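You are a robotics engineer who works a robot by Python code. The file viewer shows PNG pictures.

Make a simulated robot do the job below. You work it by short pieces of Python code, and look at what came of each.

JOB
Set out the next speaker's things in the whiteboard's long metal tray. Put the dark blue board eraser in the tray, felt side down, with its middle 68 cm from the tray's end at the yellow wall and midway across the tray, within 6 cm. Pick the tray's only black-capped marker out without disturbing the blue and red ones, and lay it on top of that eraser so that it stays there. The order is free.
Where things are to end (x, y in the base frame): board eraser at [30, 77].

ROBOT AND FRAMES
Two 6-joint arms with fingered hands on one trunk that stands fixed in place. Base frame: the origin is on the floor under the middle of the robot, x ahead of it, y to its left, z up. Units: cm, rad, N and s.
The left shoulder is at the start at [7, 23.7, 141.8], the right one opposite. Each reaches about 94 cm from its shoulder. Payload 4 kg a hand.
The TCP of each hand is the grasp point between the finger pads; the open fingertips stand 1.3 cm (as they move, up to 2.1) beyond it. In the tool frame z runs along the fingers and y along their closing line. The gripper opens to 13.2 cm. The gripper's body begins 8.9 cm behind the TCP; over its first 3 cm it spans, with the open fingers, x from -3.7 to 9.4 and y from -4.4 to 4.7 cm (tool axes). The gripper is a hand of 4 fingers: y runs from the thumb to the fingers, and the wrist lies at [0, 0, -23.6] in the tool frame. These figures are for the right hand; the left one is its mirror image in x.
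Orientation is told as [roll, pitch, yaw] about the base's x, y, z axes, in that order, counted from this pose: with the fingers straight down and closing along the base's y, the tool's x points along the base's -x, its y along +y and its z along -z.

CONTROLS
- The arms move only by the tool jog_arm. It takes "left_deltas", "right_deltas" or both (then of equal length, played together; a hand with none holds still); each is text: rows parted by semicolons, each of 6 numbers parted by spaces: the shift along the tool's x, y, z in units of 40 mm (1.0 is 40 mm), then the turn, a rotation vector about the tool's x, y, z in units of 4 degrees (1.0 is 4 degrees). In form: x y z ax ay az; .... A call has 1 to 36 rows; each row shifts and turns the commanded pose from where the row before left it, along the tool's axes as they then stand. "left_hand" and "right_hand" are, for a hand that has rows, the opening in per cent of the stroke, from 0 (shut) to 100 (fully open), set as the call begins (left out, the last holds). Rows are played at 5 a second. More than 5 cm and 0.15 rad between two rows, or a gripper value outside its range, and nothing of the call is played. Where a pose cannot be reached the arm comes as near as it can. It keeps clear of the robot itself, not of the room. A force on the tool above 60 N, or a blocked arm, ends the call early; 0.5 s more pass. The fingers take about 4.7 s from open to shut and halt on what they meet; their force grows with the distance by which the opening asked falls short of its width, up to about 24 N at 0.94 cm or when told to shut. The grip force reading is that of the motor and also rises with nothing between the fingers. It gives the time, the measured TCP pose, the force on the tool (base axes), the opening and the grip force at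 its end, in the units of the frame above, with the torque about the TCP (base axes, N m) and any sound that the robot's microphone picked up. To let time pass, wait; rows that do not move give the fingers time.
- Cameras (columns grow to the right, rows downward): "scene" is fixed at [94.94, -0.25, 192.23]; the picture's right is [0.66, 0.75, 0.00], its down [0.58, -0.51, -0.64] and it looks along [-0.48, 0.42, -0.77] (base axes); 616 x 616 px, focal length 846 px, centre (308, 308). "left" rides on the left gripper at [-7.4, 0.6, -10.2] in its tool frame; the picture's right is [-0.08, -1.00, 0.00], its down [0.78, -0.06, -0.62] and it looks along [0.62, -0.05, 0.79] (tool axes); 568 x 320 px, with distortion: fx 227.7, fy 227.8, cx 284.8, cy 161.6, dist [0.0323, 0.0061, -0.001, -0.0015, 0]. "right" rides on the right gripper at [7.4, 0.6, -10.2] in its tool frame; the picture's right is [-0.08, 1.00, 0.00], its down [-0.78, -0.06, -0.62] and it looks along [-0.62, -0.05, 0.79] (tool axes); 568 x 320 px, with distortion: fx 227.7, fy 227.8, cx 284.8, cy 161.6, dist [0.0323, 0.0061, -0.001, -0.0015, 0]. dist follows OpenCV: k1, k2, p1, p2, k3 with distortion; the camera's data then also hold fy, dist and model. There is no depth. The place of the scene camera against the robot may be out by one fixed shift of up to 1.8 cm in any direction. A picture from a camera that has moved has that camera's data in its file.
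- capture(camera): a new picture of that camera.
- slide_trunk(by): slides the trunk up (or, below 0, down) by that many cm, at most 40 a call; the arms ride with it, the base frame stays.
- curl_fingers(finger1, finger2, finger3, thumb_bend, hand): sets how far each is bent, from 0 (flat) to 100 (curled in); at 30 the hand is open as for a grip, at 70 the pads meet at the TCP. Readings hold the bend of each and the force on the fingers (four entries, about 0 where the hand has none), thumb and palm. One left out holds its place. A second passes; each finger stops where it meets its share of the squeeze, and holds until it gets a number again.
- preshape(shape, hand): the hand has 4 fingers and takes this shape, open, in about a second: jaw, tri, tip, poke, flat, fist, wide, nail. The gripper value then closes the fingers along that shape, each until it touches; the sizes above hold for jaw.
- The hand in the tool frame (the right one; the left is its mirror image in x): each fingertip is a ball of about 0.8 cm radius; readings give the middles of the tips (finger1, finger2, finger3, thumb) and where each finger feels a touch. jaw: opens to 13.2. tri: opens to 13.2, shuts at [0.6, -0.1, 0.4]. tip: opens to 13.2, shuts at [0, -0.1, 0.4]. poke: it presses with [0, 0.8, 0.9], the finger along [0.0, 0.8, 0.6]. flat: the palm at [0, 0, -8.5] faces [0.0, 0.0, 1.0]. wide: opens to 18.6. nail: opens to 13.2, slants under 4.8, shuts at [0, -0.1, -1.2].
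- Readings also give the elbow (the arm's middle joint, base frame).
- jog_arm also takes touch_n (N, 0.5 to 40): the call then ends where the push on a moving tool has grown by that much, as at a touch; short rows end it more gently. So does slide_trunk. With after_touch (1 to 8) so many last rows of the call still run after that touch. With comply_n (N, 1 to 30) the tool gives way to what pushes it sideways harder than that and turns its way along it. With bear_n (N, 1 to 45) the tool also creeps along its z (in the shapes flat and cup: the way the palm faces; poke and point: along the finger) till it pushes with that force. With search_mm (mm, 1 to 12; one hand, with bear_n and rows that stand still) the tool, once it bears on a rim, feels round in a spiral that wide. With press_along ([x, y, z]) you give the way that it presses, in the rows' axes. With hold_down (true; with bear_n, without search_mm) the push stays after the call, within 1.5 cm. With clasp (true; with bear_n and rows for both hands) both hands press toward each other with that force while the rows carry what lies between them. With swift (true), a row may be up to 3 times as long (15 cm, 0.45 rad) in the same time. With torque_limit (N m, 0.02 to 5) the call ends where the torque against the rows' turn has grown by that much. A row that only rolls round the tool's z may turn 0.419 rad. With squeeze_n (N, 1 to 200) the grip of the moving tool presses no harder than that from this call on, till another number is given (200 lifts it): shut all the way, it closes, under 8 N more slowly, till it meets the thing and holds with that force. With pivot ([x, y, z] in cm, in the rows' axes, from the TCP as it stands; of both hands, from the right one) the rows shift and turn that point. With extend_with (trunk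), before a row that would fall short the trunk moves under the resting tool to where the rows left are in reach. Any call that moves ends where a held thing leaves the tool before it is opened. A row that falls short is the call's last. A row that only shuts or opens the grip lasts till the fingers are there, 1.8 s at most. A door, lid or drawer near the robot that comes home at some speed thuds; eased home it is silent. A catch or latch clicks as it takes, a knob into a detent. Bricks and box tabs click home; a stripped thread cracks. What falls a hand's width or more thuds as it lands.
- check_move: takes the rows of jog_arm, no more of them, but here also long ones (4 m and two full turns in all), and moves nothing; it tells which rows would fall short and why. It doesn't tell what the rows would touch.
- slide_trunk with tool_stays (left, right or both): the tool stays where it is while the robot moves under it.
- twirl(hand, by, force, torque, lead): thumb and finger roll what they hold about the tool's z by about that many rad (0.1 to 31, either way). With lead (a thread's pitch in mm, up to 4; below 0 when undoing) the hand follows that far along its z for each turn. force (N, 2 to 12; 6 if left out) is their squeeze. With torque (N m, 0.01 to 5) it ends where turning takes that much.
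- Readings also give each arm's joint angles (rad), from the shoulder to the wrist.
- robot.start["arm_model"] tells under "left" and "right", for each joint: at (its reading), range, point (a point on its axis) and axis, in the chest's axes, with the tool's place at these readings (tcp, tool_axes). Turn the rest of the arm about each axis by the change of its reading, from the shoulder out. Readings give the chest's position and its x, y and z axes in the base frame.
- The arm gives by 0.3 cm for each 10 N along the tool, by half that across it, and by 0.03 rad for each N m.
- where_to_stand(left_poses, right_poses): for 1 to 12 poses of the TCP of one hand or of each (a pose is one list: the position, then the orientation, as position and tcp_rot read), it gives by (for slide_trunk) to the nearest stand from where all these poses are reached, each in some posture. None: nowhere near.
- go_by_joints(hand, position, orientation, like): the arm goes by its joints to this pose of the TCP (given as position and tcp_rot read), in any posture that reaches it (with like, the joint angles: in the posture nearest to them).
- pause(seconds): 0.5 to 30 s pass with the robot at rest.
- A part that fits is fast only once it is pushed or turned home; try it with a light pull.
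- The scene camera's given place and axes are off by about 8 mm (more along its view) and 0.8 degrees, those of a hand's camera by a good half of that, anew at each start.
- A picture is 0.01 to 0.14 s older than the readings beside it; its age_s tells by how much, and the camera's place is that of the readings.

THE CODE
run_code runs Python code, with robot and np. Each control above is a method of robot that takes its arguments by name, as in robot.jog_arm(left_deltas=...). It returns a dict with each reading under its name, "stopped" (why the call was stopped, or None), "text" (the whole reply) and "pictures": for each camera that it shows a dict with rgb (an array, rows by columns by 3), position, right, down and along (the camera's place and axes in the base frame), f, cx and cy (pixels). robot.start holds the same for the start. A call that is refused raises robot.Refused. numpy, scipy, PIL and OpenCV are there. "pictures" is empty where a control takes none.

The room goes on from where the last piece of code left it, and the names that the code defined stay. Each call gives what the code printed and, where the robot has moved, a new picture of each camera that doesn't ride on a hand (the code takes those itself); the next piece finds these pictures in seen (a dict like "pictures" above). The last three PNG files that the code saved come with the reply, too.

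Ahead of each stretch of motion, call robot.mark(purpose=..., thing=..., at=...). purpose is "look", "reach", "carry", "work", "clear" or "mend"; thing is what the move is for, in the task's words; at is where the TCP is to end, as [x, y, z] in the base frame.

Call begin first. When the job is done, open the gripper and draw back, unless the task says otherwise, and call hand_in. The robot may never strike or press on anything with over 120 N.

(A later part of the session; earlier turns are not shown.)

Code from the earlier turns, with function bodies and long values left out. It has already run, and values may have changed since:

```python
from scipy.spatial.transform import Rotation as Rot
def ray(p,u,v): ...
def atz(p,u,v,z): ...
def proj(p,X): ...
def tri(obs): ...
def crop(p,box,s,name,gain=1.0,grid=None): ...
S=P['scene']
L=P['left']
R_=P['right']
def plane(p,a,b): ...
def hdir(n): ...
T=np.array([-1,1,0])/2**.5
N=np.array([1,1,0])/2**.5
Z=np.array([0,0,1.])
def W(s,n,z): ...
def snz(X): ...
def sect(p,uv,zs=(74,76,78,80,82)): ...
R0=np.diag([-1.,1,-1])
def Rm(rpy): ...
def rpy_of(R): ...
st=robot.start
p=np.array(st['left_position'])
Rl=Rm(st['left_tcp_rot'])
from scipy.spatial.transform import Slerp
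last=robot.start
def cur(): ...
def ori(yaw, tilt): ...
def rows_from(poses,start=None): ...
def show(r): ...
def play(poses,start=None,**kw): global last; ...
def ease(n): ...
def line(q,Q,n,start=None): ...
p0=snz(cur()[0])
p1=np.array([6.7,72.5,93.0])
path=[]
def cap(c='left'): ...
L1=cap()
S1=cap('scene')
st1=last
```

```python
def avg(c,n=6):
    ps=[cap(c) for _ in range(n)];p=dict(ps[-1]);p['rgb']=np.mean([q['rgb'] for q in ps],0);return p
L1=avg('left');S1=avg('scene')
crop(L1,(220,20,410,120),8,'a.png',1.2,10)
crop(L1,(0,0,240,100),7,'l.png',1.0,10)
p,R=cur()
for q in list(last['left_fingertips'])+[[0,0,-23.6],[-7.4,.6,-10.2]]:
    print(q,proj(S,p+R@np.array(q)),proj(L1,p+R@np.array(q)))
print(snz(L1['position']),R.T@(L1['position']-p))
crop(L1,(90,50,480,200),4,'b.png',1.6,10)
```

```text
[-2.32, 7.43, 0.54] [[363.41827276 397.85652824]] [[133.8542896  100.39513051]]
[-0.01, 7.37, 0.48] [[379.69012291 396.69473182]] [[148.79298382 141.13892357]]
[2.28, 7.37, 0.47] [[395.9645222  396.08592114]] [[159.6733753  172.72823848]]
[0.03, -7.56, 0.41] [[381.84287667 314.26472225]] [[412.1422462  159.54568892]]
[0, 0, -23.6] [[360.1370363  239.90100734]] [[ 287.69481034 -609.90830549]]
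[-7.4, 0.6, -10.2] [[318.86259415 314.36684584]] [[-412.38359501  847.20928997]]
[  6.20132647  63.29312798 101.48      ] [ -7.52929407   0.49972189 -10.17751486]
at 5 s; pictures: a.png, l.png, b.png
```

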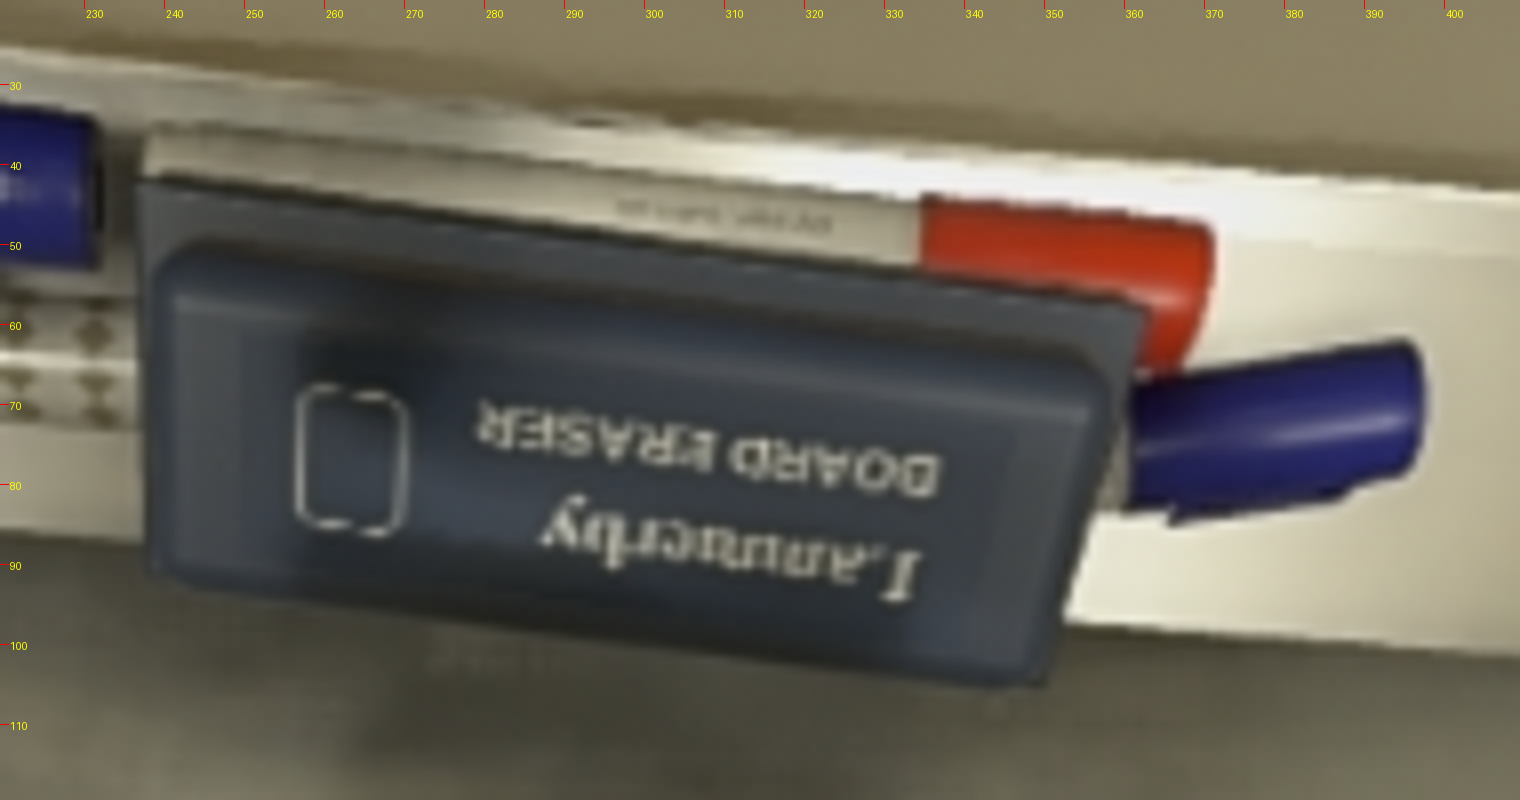

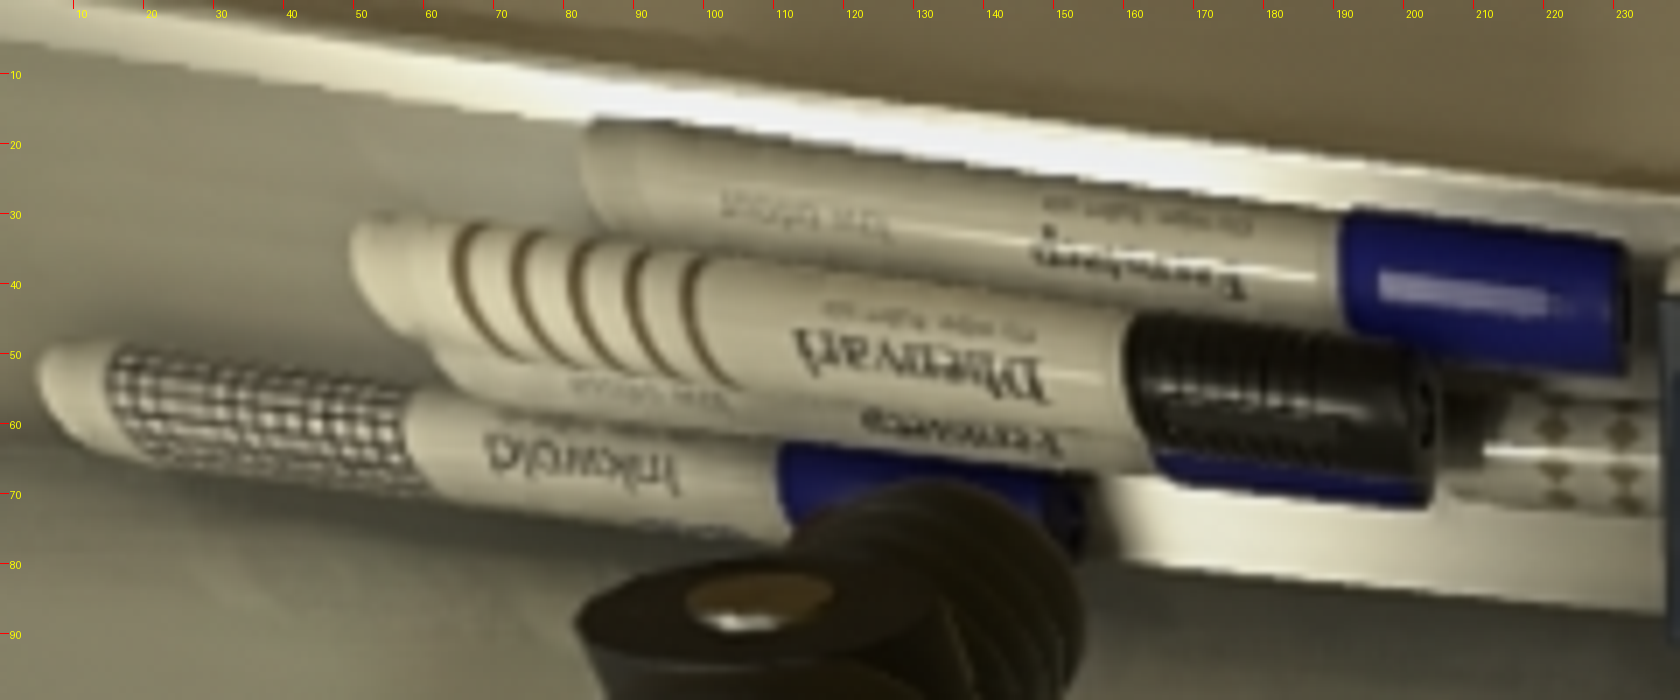

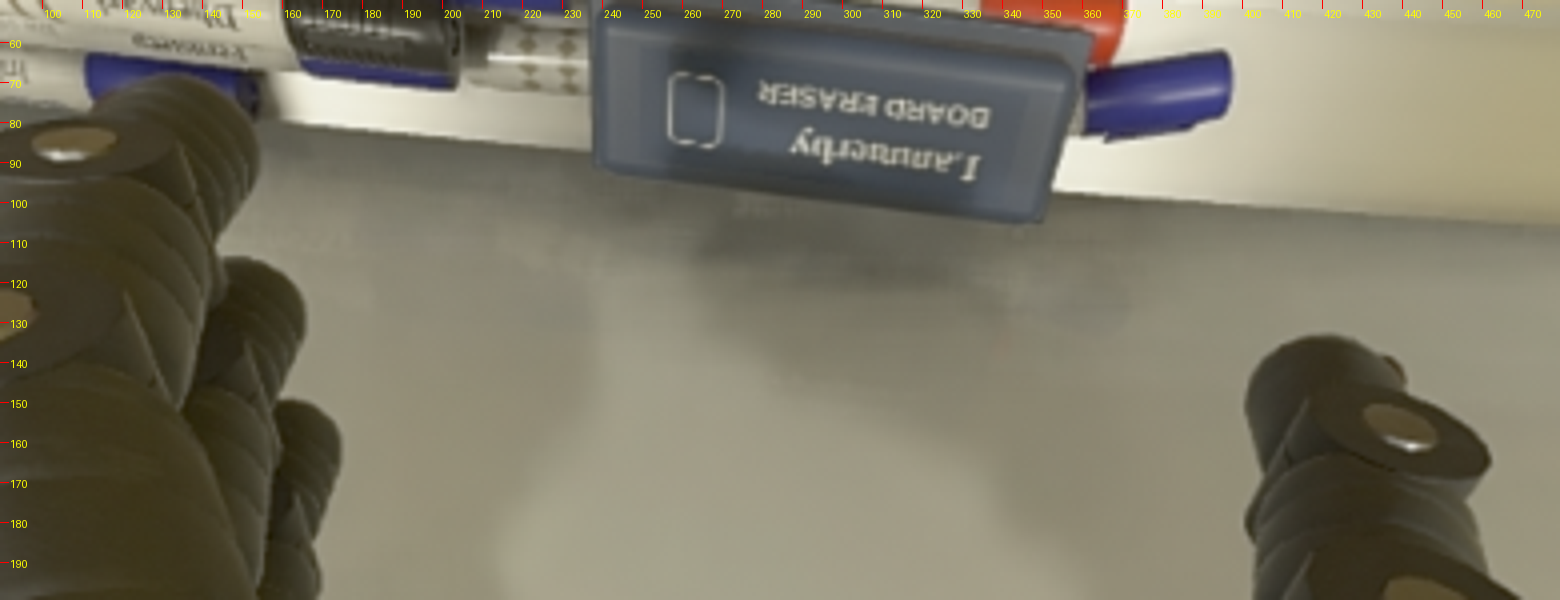

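```python
from scipy.optimize import least_squares
def corr(p,c):
    A=np.stack([p['right'],p['down'],p['along']],1);q=dict(p)
    q['position']=np.array(p['position'])+A@c[:3]
    B=A@Rot.from_rotvec(c[3:6]).as_matrix();q['right'],q['down'],q['along']=B.T;return q
def toolpt(st,q):return np.array(st['left_position'])+Rm(st['left_tcp_rot'])@np.array(q)
cams={'S':S,'L0':L,'L1':L1}
known=[('S',toolpt(robot.start,[0,0,-23.6]),(294.7,192.5),1.5),('S',toolpt(robot.start,[.03,-7.56,.41]),(251.5,340.5),1),('S',toolpt(st1,[0,0,-23.6]),(342.7,237.3),1.5)]+[('S',toolpt(st1,st1['left_fingertips'][i]),uv,1) for i,uv in enumerate([(344.3,397),(360.7,397),(377,396.5)])]
sil=[]
for i,uvs in enumerate([[(133,67.7),(154.3,88),(148,73.5)],[(149,113.5),(165.5,130),(161,118.5)],[(161,149),(174.5,163),(171,153.5)],[(420,133),(400.5,150),(406,138)]]):
    for uv in uvs:
        sil.append(('L1',toolpt(st1,st1['left_fingertips'][i]),uv));sil.append(('L0',toolpt(robot.start,st1['left_fingertips'][i]),uv))
pts={'logo':[('S',371.7,408.3,.6),('L1',263.3,77,.7)],'L':[('S',376,371,.7),('L1',332,91,1)],'B':[('S',369,370.7,.7),('L1',336.5,79,1)],
'bluetip':[('S',372.6,352,1),('L1',396,70.5,1),('L0',144,1,3)],'kb':[('S',369.8,477.1,.8),('L1',163.5,54.3,1)],'ktail':[('S',367.8,540.3,.7),('L1',54.5,38.5,1.5)],
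'itail':[('S',387.5,589.7,.7),('L1',10.5,56,1.5)],'fb':[('S',362,464.8,1),('L1',192,38,1.5)]}
lines={'back':[('L0',80,0,2),('L0',0,143,2),('L1',160,79.7,1),('L1',235,87,1),('L1',355,97,1),('L1',409,101.5,1),('S',396.5,100,1),('S',396.5,400,1),('S',396.5,600,1)],
'lip':[('L0',187,0,1),('L0',137,67,1),('L1',220,25.5,1),('L1',409,43.5,1),('L1',50,2.5,1),('S',366.5,66,1),('S',355.7,340,1),('S',346.3,600,1)]}
def solve():
    pk=list(pts);lk=list(lines)
    def unpack(x):
        C={k:corr(p,x[:6] if k[0]=='S' else x[6:12]) for k,p in cams.items()}
        return C,dict(zip(pk,x[14:14+3*len(pk)].reshape(-1,3))),dict(zip(lk,x[14+3*len(pk):].reshape(-1,2)))
    def res(x):
        C,X,Ln=unpack(x);r=list(x[:3]/1.2)+list(x[3:6]/.012)+list(x[6:9]/.35)+list(x[9:12]/.007)+[(x[12]-.8)/.04,x[13]/.005]
        for c,Xk,uv,sg in known:r+=list((proj(C[c],Xk)[0]-uv)/sg)
        for c,Xk,uv in sil:
            o,d=ray(C[c],*uv);r.append((np.linalg.norm(np.cross(Xk-o,d))-x[12])/.12)
        for k in pk:
            for c,u,v,sg in pts[k]:r+=list((proj(C[c],W(*X[k]))[0]-(u,v))/sg)
        for k in lk:
            for c,u,v,sg in lines[k]:
                o,d=ray(C[c],u,v);n=np.cross(W(0,*Ln[k])-o,T+x[13]*N);r.append(d@n/np.linalg.norm(n)*C[c]['f']/sg)
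        return np.array(r)
    x0=np.r_[np.zeros(12),.8,0,np.tile([0,75,80],len(pk)),np.tile([75,79],len(lk))].astype(float)
    s=least_squares(res,x0,x_scale='jac',diff_step=None,jac='3-point');sd=np.sqrt(np.diag(np.linalg.inv(s.jac.T@s.jac)))
    C,X,Ln=unpack(s.x);print('cost',s.cost,len(s.fun),s.x[:14].round(3))
    for i,k in enumerate(pk):print(k,X[k].round(2),sd[14+3*i:17+3*i].round(2))
    for k in lk:print(k,Ln[k].round(2))
    return s.x,C,X,Ln
cx_,C,X,Ln=solve()
```

```text
cost 15.49588142774181 101 [ 0.531  0.596  0.358  0.004  0.017 -0.008 -0.219  0.514  0.121 -0.002
  0.002 -0.005  0.819  0.003]
logo [ 4.5  74.7  81.41] [0.08 0.1  0.2 ]
L [11.15 75.22 82.02] [0.14 0.14 0.29]
B [11.35 74.13 81.72] [0.15 0.13 0.31]
bluetip [18.78 74.99 77.06] [0.31 0.21 0.55]
kb [-5.7  74.85 78.43] [0.11 0.11 0.21]
ktail [-15.61  74.7   78.13] [0.14 0.11 0.21]
itail [-22.16  77.61  77.08] [0.16 0.13 0.23]
fb [-3.   73.62 77.07] [0.13 0.13 0.28]
back [79.01 76.38]
lip [72.02 77.46]
at 5 s; pictures: none, as the robot has not moved
```

```python
def t2(a,b):
    Xx,r=tri([(C['S'],*a),(C['L1'],*b)]);return snz(Xx).round(2),np.round(r[0],2)
for nm,a,b in [('top near -s',(361,421.5),(241,56)),('top near +s',(363,363),(356,70.5)),('top far -s',(382.5,421.5),(240,90)),('top far +s',(383.5,363),(348.5,103)),('base near -s',(358,433),(236.5,42)),('base near +s',(360.5,367),(363,58)),('red tip',(363,368),(369,57))]:
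    print(nm,*t2(a,b))
for uv,z in [((388.5,433),78),((388.5,431),78.8),((389.5,364),78.8),((358,431),78.8),((358,433.5),78)]:print(uv,snz(atz(C['S'],*uv,z)).round(2))
for uv,z in [((236.5,42),78),((363,58),78),((236.5,42),78.6),((363,58),78.6)]:print(uv,snz(atz(C['L1'],*uv,z)).round(2))
p,R=cur()
for uv in [(393,307),(391.5,286),(382,305)]:
    o,d=ray(C['S'],*uv);o=R.T@(o-p);d=R.T@d
    print('tool',[ (o+d*(y-o[1])/d[1]).round(1) for y in (-1.5,0,1.5)])
crop(S1,(345,390,410,450),14,'a.png',1.6,10)
```

```text
top near -s [ 2.42 73.17 80.8 ] 0.03
top near +s [12.86 73.17 81.7 ] 0.03
top far -s [ 2.23 76.34 81.39] 0.07
top far +s [13.11 76.47 81.78] 0.07
base near -s [ 1.7  72.88 78.59] 0.04
base near +s [13.9  72.97 79.27] 0.13
red tip [15.05 73.51 77.51] 0.18
(388.5, 433) [ 2.4  77.61 78.  ]
(388.5, 431) [ 2.26 77.54 78.8 ]
(389.5, 364) [15.09 77.67 78.8 ]
(358, 431) [ 1.91 72.82 78.8 ]
(358, 433.5) [ 1.95 72.87 78.  ]
(236.5, 42) [ 1.6  73.15 78.  ]
(363, 58) [14.45 73.6  78.  ]
(236.5, 42) [ 1.72 72.91 78.6 ]
(363, 58) [14.23 73.35 78.6 ]
tool [array([ 5.1, -1.5, -8.2]), array([ 5.2,  0. , -9.9]), array([  5.4,   1.5, -11.7])]
tool [array([  5.2,  -1.5, -12.6]), array([  5.4,   0. , -14.2]), array([  5.5,   1.5, -15.9])]
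tool [array([ 3.6, -1.5, -8.7]), array([  3.8,   0. , -10.5]), array([  3.9,   1.5, -12.2])]
at 5 s; pictures: a.png
```

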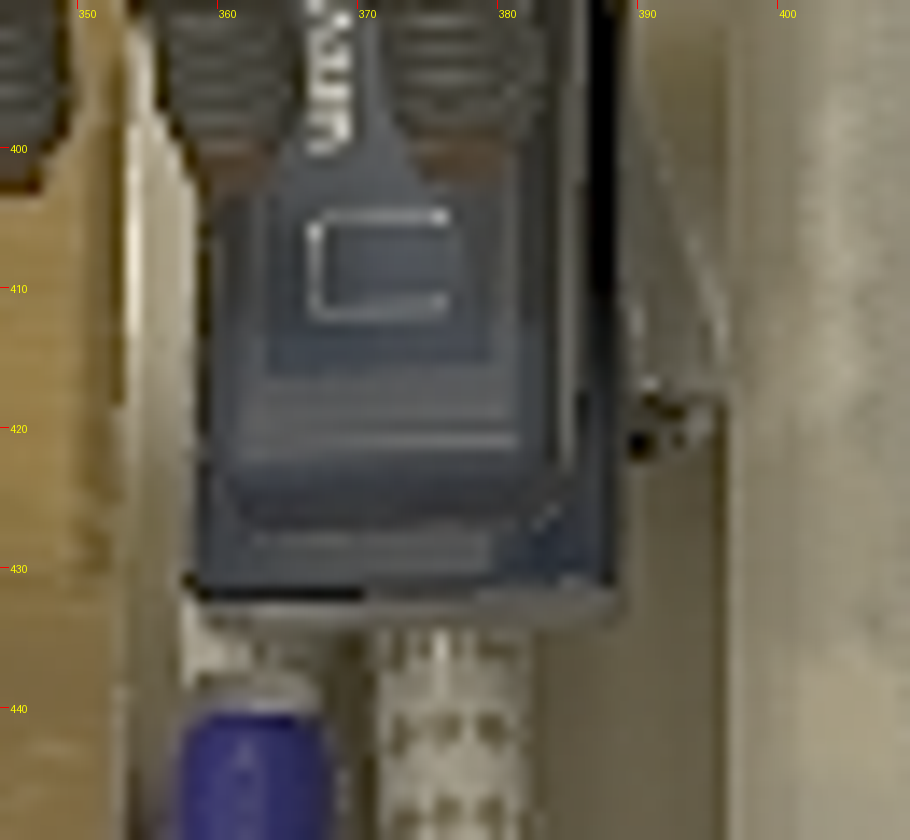

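```python
Rg=Rot.from_rotvec(N*np.radians(2)).as_matrix()@ori(-135,22)
print([snz(c).round(3) for c in Rg.T])
robot.mark(purpose='reach',thing='board eraser',at=W(7.7,74.7,81.0).tolist())
play(line(W(7.65,73.9,84.5),Rg,9))
L2=avg('left');S2=avg('scene');st2=last
crop(L2,(0,0,568,320),3,'l.png',1.3,20)
crop(S2,(280,260,420,480),5,'b.png',1.4,10)
```

```text
[array([-0.013,  0.927,  0.374]), array([-0.999,  0.   , -0.035]), array([ 0.032,  0.375, -0.927])]
stopped None t 7.7 snz [ 7.74 73.81 84.6 ] axes [[-0.012, 0.928, 0.373], [-0.999, 0.002, -0.038], [0.036, 0.373, -0.927]]
 F [ 0.1  0.6 -0.7] {'moment': [0.0, -0.02, 0.01], 'opening': 13.2, 'grip_force': 0.1, 'shape': 'jaw', 'bend': [30.0, 30.0, 30.0, 30.0], 'finger forces': [0.0, 0.0, 0.1, 0.0, 0.0, 0.0], 'fingertips': [[-2.32, 7.43, 0.54], [-0.01, 7.37, 0.48], [2.28, 7.37, 0.47], [0.03, -7.56, 0.41]], 'joint angles': [-0.082, 0.7, 0.0, 1.477, 0.405, -1.164, -0.768], 'elbow': [7.96, 46.94, 114.19]}
at 8 s; pictures: scene, l.png, b.png
```

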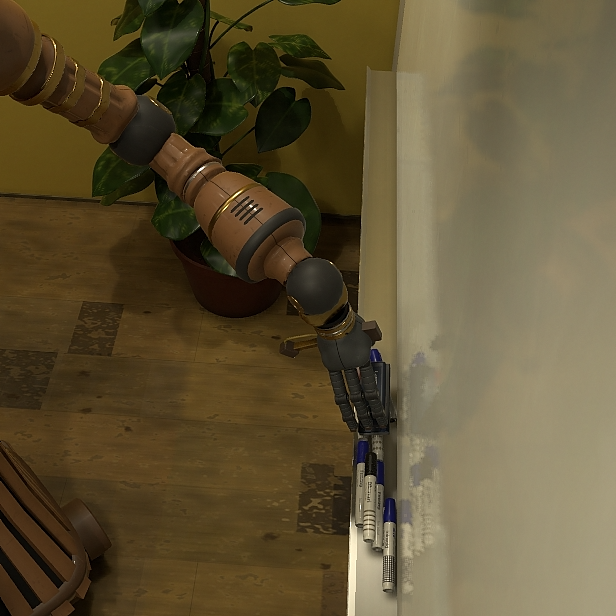

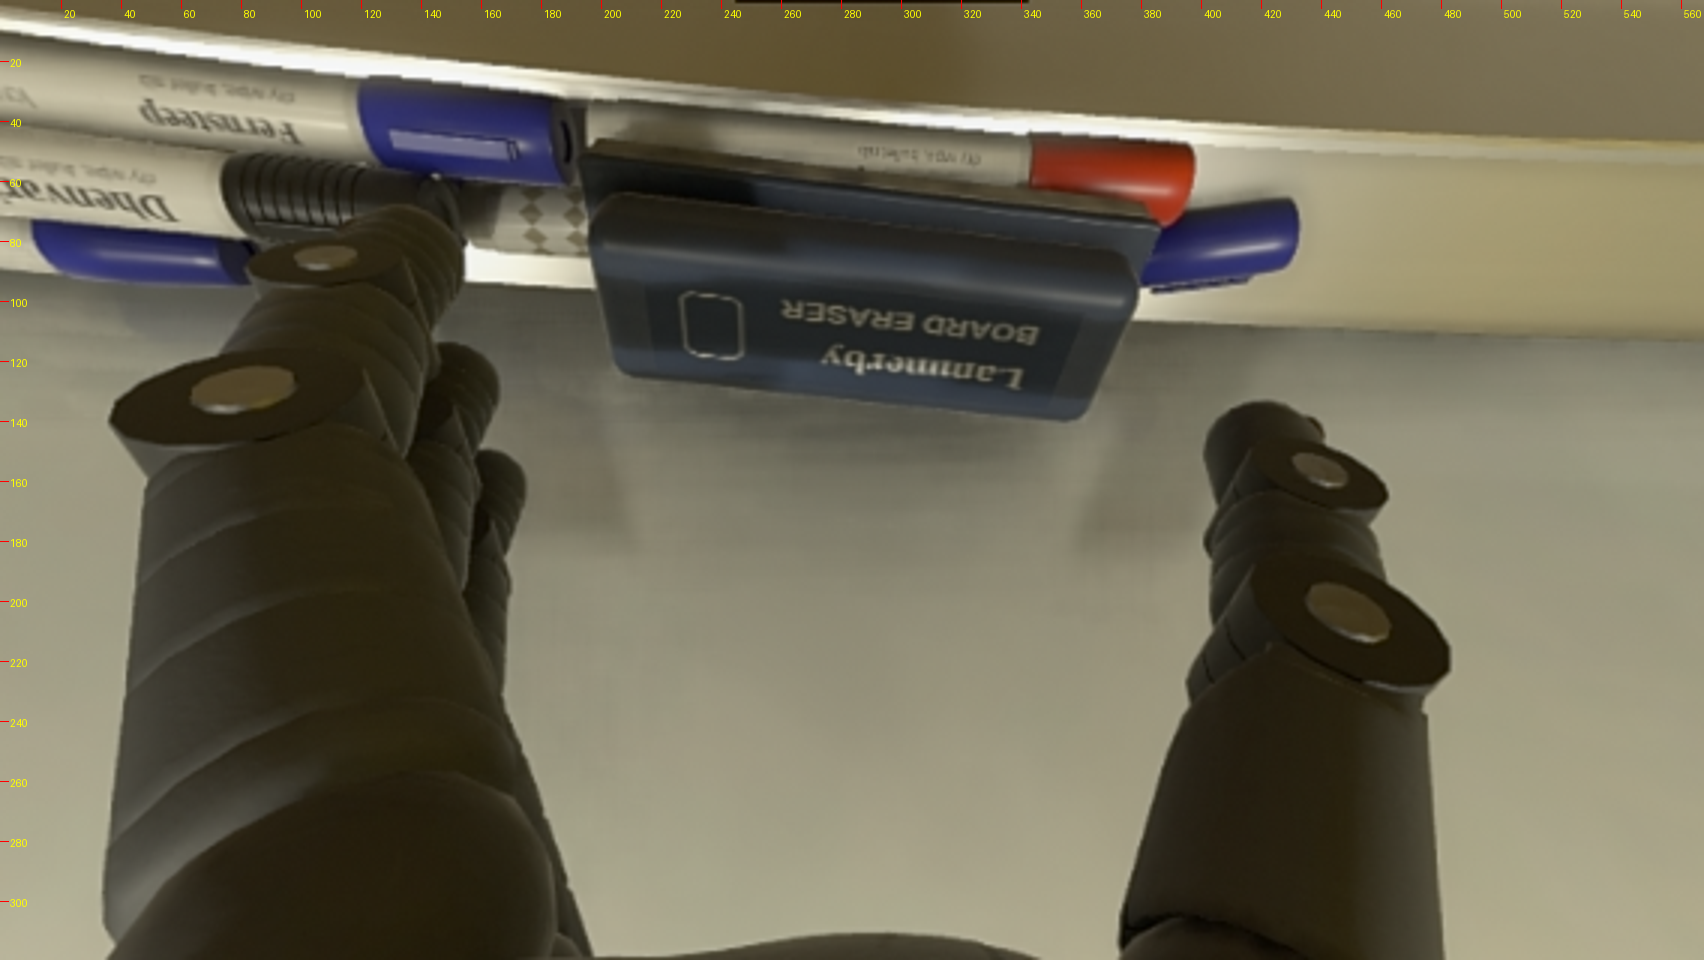

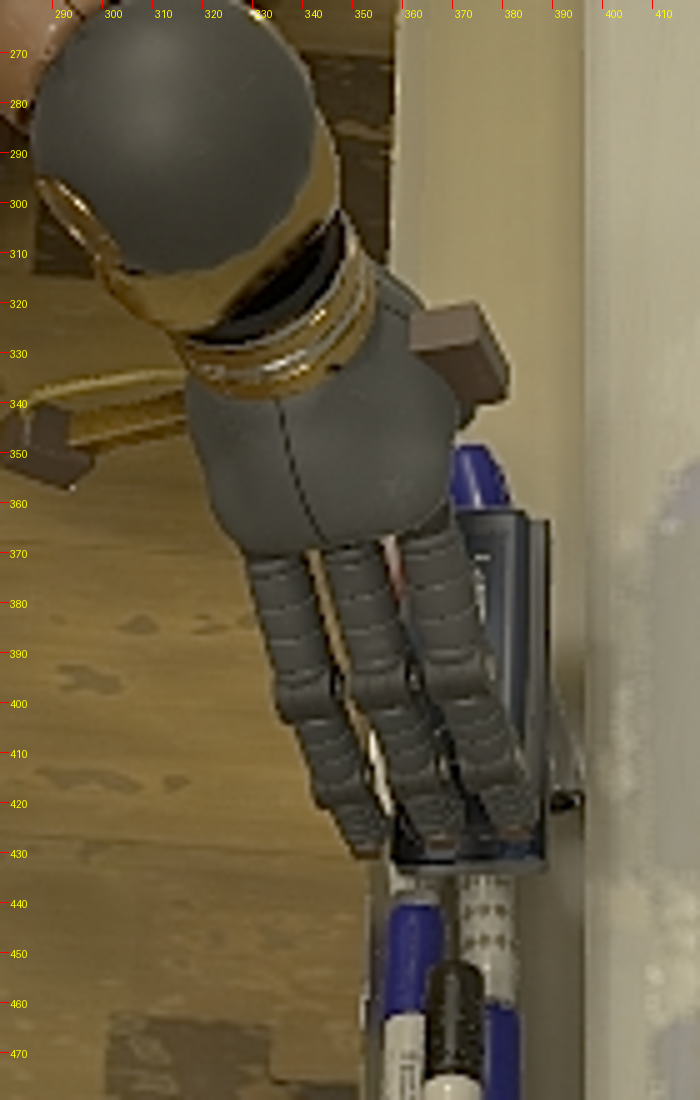

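```python
cams['L2']=L2
pts['logo'].append(('L2',237,108,.8));pts['L'].append(('L2',337,125.5,1));pts['B'].append(('L2',342.5,111,1));pts['bluetip'].append(('L2',431,76.5,1.5));pts['kb'].append(('L2',80,64.5,2));pts['fb'].append(('L2',123,39.5,2))
pts['redb']=[('L1',334.6,44,1),('L2',343,44,1)]
pts['r_end']=[('S',369,399.3,.7),('L1',281.5,72.3,1),('L2',263.5,102.7,1)]
pts['base1']=[('S',358,431,.7),('L1',236.5,42.5,1),('L2',192.5,50.5,1)]
pts['base2']=[('L1',363,58.3,1),('L2',386.5,75,1)]
lines['back']+=[('L2',160,94,1),('L2',195,96,1),('L2',385,106.5,1),('L2',450,110,1)]
lines['lip']+=[('L2',100,15,1.5),('L2',380,37.5,1.5),('L2',500,44,1.5)]
known+=[('S',toolpt(st2,st2['left_fingertips'][i]),uv,1) for i,uv in enumerate([(351.5,425.5),(366.3,424),(381,422.3)])]
cx_,C,X,Ln=solve()
def t3(*obs):
    Xx,r=tri([(C[c],u,v) for c,u,v in obs]);return snz(Xx).round(2),np.round(r,2)
print(t3(('S',361,421.5),('L1',241,56),('L2',200,81)),t3(('S',363,363),('L1',356,70.5),('L2',377,99.5)))
print(t3(('S',382.5,421.5),('L1',240,90),('L2',207,123)),t3(('S',383.5,363),('L1',348.5,103),('L2',360,138.5)))
crop(L2,(170,20,440,160),6,'a.png',1.7,10)
```

```text
cost 27.56866923236512 146 [ 0.676  0.508  0.482  0.003  0.016 -0.01  -0.264  0.558  0.164  0.
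  0.005 -0.005  0.82   0.   ]
logo [ 4.56 74.72 81.39] [0.05 0.08 0.11]
L [11.18 75.23 82.01] [0.09 0.11 0.14]
B [11.3  74.13 81.73] [0.09 0.11 0.15]
bluetip [18.94 74.95 77.01] [0.2  0.16 0.3 ]
kb [-5.67 74.85 78.44] [0.09 0.09 0.15]
ktail [-15.53  74.77  78.11] [0.12 0.11 0.18]
itail [-22.06  77.69  77.05] [0.14 0.12 0.19]
fb [-2.96 73.64 77.1 ] [0.1  0.11 0.18]
redb [11.58 73.   76.62] [0.15 0.26 0.46]
r_end [ 6.25 74.23 81.26] [0.06 0.1  0.13]
base1 [ 1.86 72.83 78.79] [0.06 0.08 0.14]
base2 [13.94 72.9  79.69] [0.17 0.21 0.31]
back [79.05 76.3 ]
lip [72.07 77.28]
(array([ 2.49, 73.21, 80.8 ]), array([0.05, 0.03, 0.07])) (array([13.  , 73.19, 81.59]), array([0.04, 0.07, 0.08]))
(array([ 2.31, 76.37, 81.37]), array([0.06, 0.1 , 0.05])) (array([13.1 , 76.42, 81.99]), array([0.14, 0.05, 0.13]))
at 8 s; pictures: a.png
```

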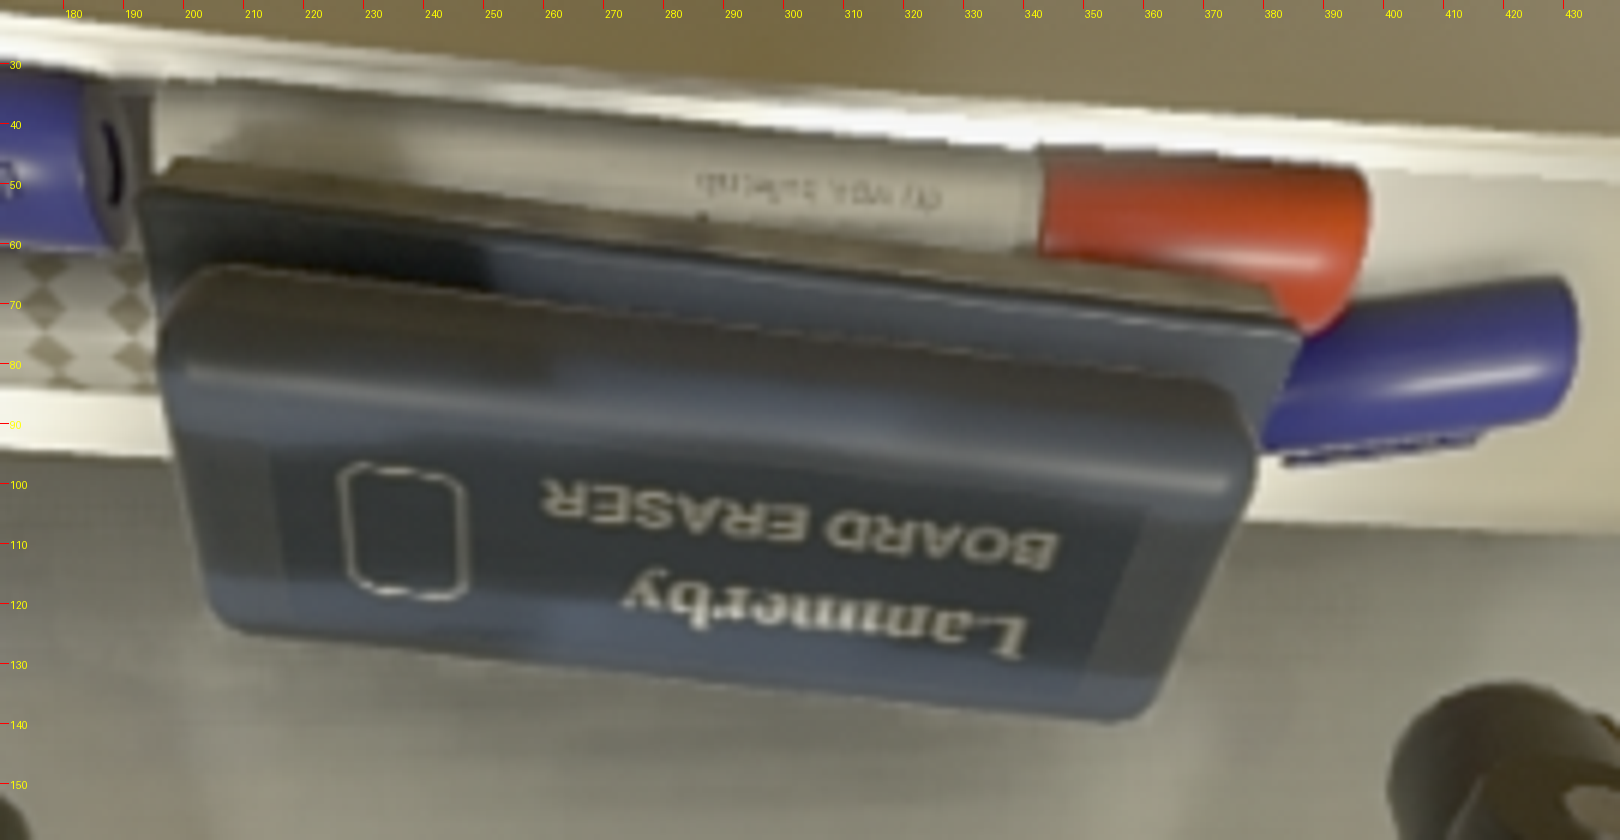

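```python
Rg=Rot.from_rotvec(N*np.radians(4)).as_matrix()@ori(-135,23)
r=play(line(W(7.7,74.75,81.05),Rg,7),touch_n=3)
L3=avg('left',3);S3=avg('scene',3)
crop(L3,(0,0,568,320),3,'l.png',1.5,20)
crop(S3,(300,300,420,480),5,'b.png',1.4,10)
```

```text
stopped None t 9.6 snz [ 7.57 74.88 81.09] axes [[-0.022, 0.92, 0.392], [-0.998, 0.003, -0.063], [0.06, 0.393, -0.918]]
 F [-0.4 -0.3  0.2] {'moment': [0.0, -0.04, -0.03], 'opening': 13.2, 'grip_force': 0.0, 'shape': 'jaw', 'bend': [30.0, 30.0, 30.0, 30.0], 'finger forces': [0.0, 0.0, 0.0, 0.0, 0.0, 0.0], 'fingertips': [[-2.32, 7.43, 0.54], [-0.01, 7.37, 0.48], [2.28, 7.37, 0.47], [0.03, -7.56, 0.41]], 'joint angles': [-0.017, 0.616, 0.0, 1.333, 0.304, -1.089, -0.822], 'elbow': [9.69, 44.42, 112.35]}
at 10 s; pictures: scene, l.png, b.png
```

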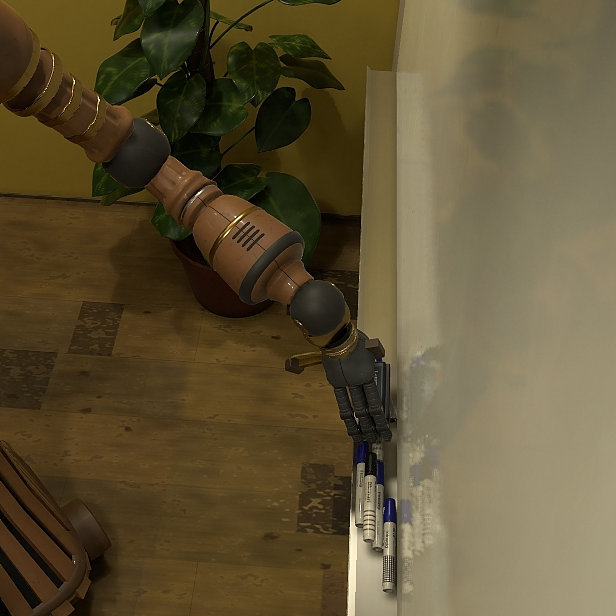

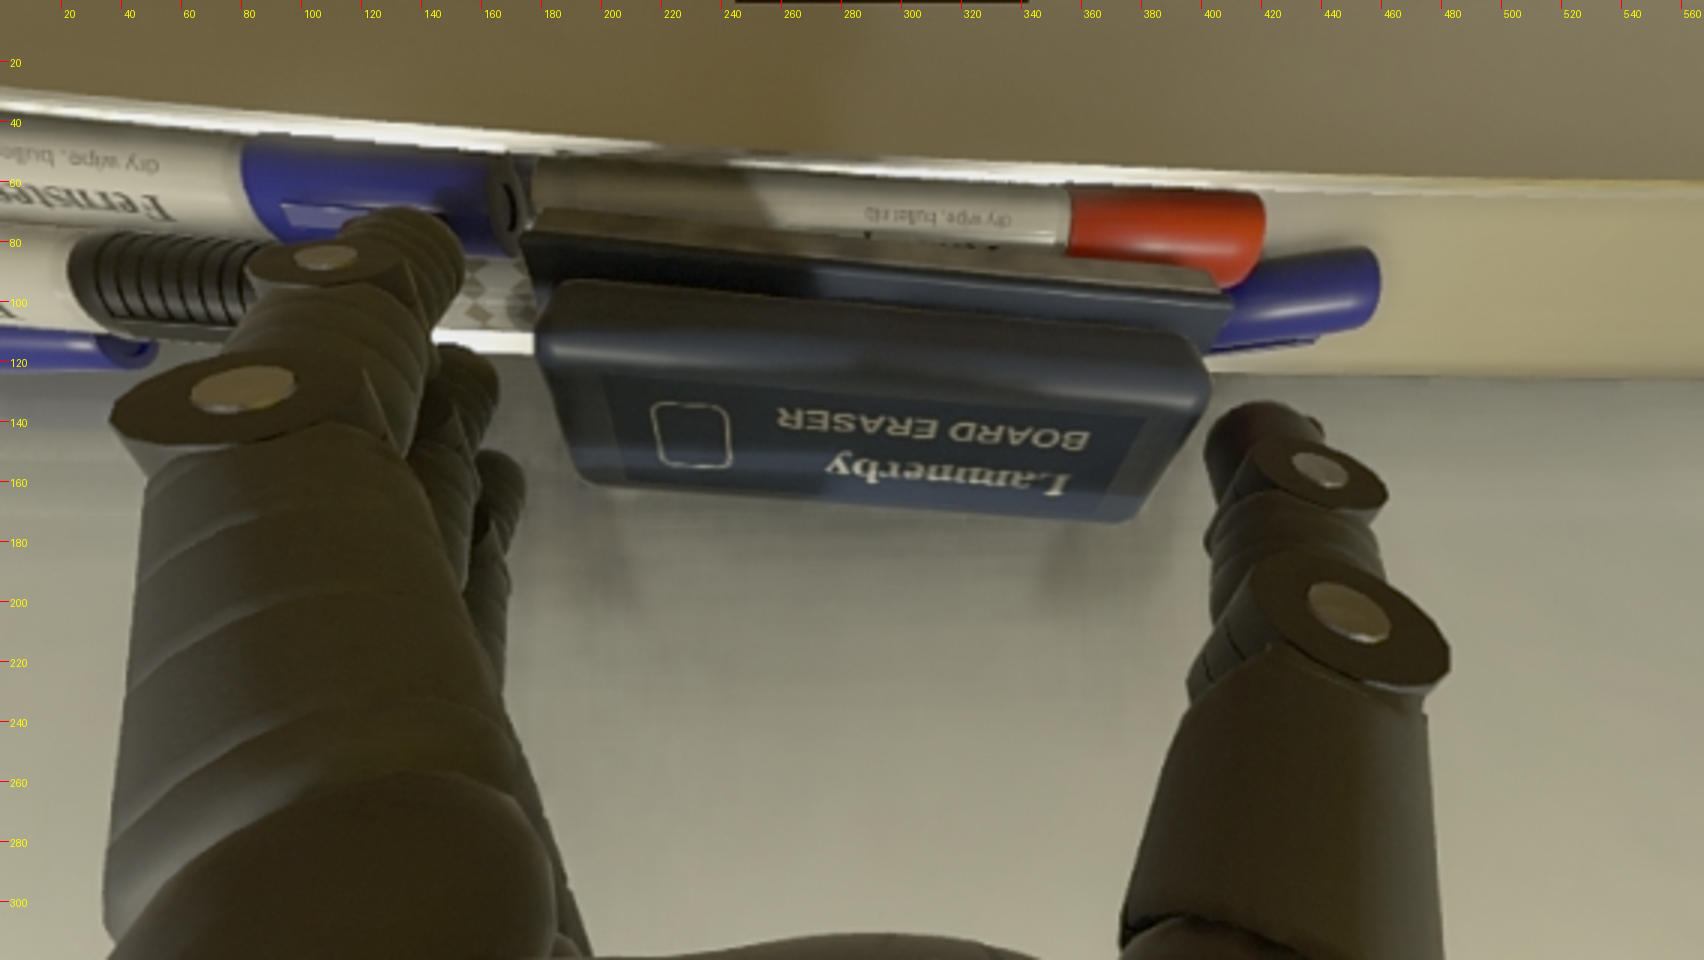

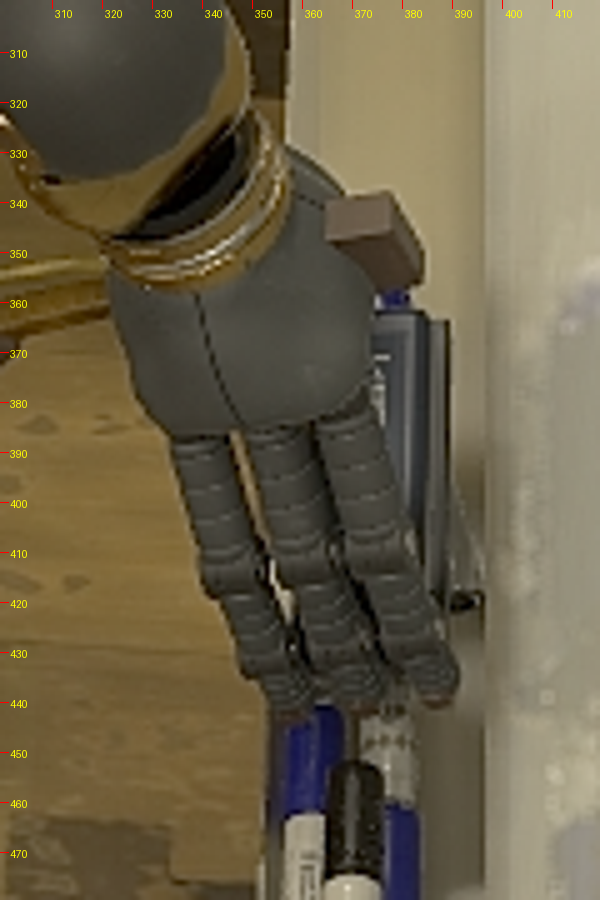

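```python
ZR='0 0 0 0 0 0'
def hold(n,**kw):
    global last
    last=robot.jog_arm(left_deltas='; '.join([ZR]*n),**kw);show(last);return last
hold(2,left_hand=76,squeeze_n=10)
print(last['text'])
L4=avg('left',3);S4=avg('scene',3);st4=last
crop(L4,(0,0,568,320),3,'l.png',1.5,20)
crop(S4,(300,300,420,480),5,'b.png',1.4,10)
```

```text
stopped None t 11.5 snz [ 7.59 74.87 81.13] axes [[-0.021, 0.92, 0.391], [-0.998, 0.003, -0.06], [0.056, 0.392, -0.918]]
 F [-0.7 -1.6  3. ] {'mean force': [0.05, 0.09, 0.68], 'moment': [-0.13, -0.12, -0.06], 'opening': 10.87, 'grip_force': 10.0, 'shape': 'jaw', 'bend': [38.0, 38.0, 39.0, 36.0], 'finger forces': [4.2, 3.9, 3.0, 0.0, 9.5, 0.1], 'fingertips': [[-2.27, 6.18, 0.44], [-0.03, 6.16, 0.46], [2.28, 6.02, 0.58], [-0.01, -6.57, 0.42]], 'touch': [[-2.33, 5.8, 0.84], [0.08, 5.49, 0.49], [1.81, 5.63, 0.48], [0.0, -5.95, -0.07]], 'joint angles': [-0.019, 0.618, 0.0, 1.335, 0.309, -1.086, -0.822], 'elbow': [9.69, 44.42, 112.35]}
time_s: 11.5
left_position: [47.57, 58.31, 81.13]
left_tcp_rot: [-0.065, 0.402, -2.379]
left_wrist_force: [-0.6, -1.6, 3.0]
left_mean force: [0.05, 0.09, 0.68]
left_moment: [-0.13, -0.12, -0.06]
left_opening: 10.87
left_grip_force: 10.0
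left_shape: jaw
left_bend: [38.0, 38.0, 39.0, 36.0]
left_finger forces: [4.2, 3.9, 3.0, 0.0, 9.5, 0.1]
left_fingertips: [[-2.27, 6.18, 0.44], [-0.03, 6.16, 0.46], [2.28, 6.02, 0.58], [-0.01, -6.57, 0.42]]
left_touch: [[-2.33, 5.8, 0.84], [0.08, 5.49, 0.49], [1.81, 5.63, 0.48], [0.0, -5.95, -0.07]]
left_joint angles: [-0.019, 0.618, 0.0, 1.335, 0.309, -1.086, -0.822]
left_elbow: [9.69, 44.42, 112.35]
right_position: [70.08, -23.68, 110.97]
right_tcp_rot: [0.001, -0.001, 0.0]
right_wrist_force: [0.8, 0.0, 0.2]
right_mean force: [-0.05, 0.12, -0.1]
right_moment: [0.01, -0.03, -0.03]
right_opening: 13.2
right_grip_force: 0.0
right_shape: jaw
right_bend: [30.0, 30.0, 30.0, 30.0]
right_finger forces: [0.0, 0.1, 0.0, 0.0, 0.0, 0.1]
right_fingertips: [[2.36, 7.37, 0.55], [-0.05, 7.47, 0.51], [-2.25, 7.38, 0.52], [-0.04, -7.42, 0.39]]
right_joint angles: [0.935, 0.0, 0.0, 1.073, 0.0, -2.009, -1.571]
right_elbow: [37.66, -23.66, 122.91]
left joints allow a turn about the tool's z of: [2.094, -3.84]
trunk travel left (down, up): [-90.0, 4.0]
chest position: [0.17, -0.13, 141.78]
chest axes: [[1.0, 0.0001, -0.0002], [-0.0001, 1.0, 0.0001], [0.0002, -0.0001, 1.0]]
at 12 s; pictures: scene, l.png, b.png
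```

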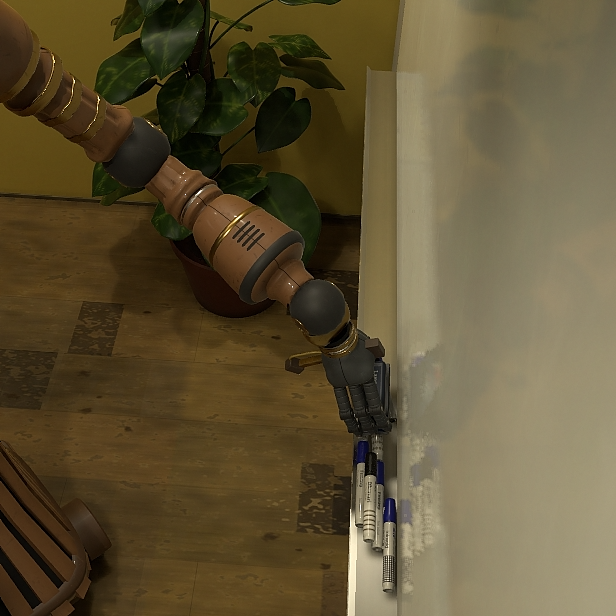

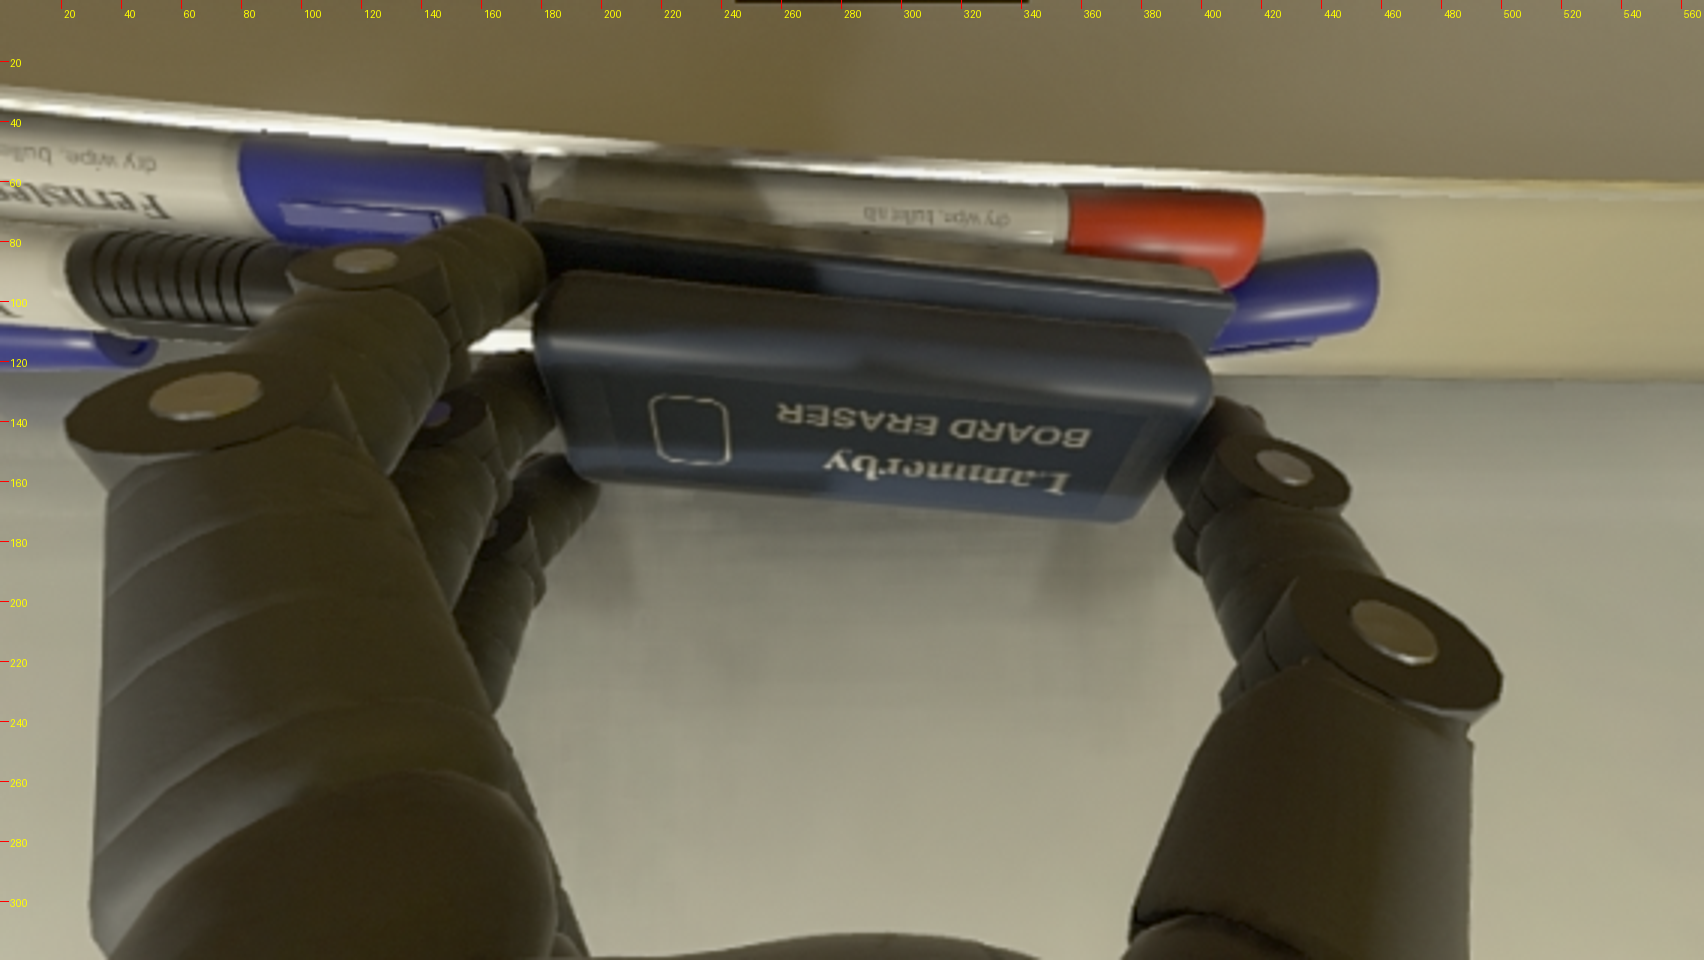

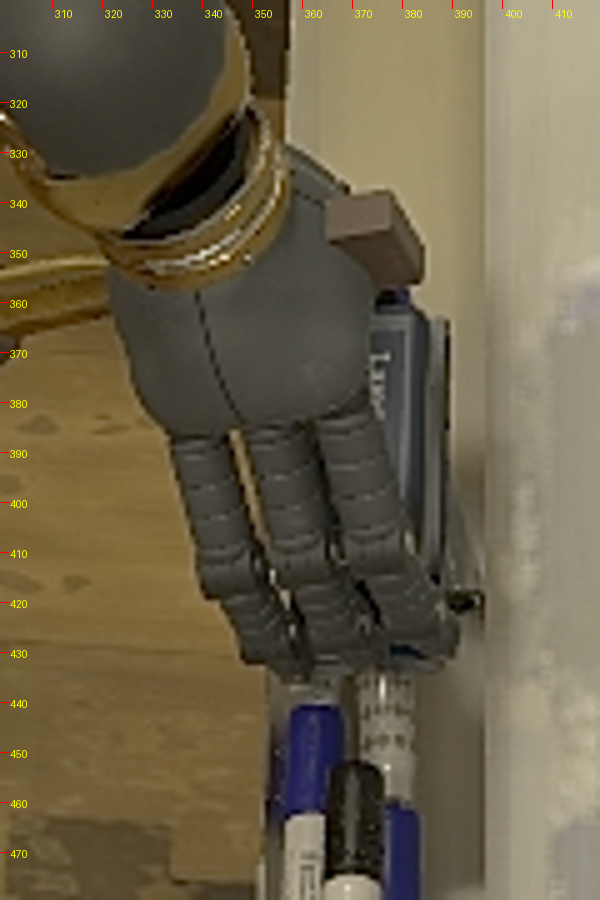

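```python
from scipy.interpolate import PchipInterpolator
def via(wps,n):
    # wps: list of snz; smooth path by chord length
    wps=np.array(wps,float);d=np.r_[0,np.cumsum(np.linalg.norm(np.diff(wps,axis=0),axis=1)**0.6)];d/=d[-1]
    f=PchipInterpolator(d,wps);ts=ease(n);return ts,[W(*f(min(t,1))) for t in ts]
def sstep(t,a,b):
    x=np.clip((t-a)/(b-a),0,1);return x*x*(3-2*x)
p,R=cur();Rp=ori(-135,13)
ts,ps=via([snz(p),[7.7,74.4,84.2],[12,74.2,85.8],[27,74.7,85],[33.0,75.4,81.2]],22)
sl=Slerp([0,1],Rot.from_matrix([R,Rp]))
robot.mark(purpose='carry',thing='board eraser',at=W(33.0,75.6,78.9).tolist())
play([(q,sl(sstep(t,.2,.9)).as_matrix()) for t,q in zip(ts,ps)])
L5=avg('left',4);S5=avg('scene',6);st5=last
crop(L5,(0,0,568,320),3,'l.png',1.5,20)
crop(S5,(320,210,430,350),7,'b.png',1.4,10)
crop(S5,(335,335,435,616),5,'a.png',1.2,10)
```

```text
stopped None t 17.1 snz [33.21 75.43 81.45] axes [[-0.003, 0.973, 0.231], [-1.0, -0.001, -0.008], [0.007, 0.231, -0.973]]
 F [ 0.  -0.6 -1.4] {'moment': [0.05, -0.02, -0.03], 'opening': 10.8, 'grip_force': 10.5, 'shape': 'jaw', 'bend': [38.0, 38.0, 39.0, 36.0], 'finger forces': [3.1, 4.1, 2.7, 0.0, 9.6, 0.0], 'fingertips': [[-2.33, 6.13, 0.52], [-0.03, 6.16, 0.46], [2.27, 5.93, 0.52], [-0.01, -6.57, 0.42]], 'touch': [[-2.36, 5.63, 0.68], [-0.01, 5.44, 0.44], [1.78, 5.58, 0.43], [0.02, -5.94, -0.04]], 'joint angles': [-0.326, 1.033, 0.0, 0.995, 1.218, -0.785, -1.328], 'elbow': [4.07, 54.46, 123.47]}
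at 17 s; pictures: scene, l.png, b.png, a.png
```

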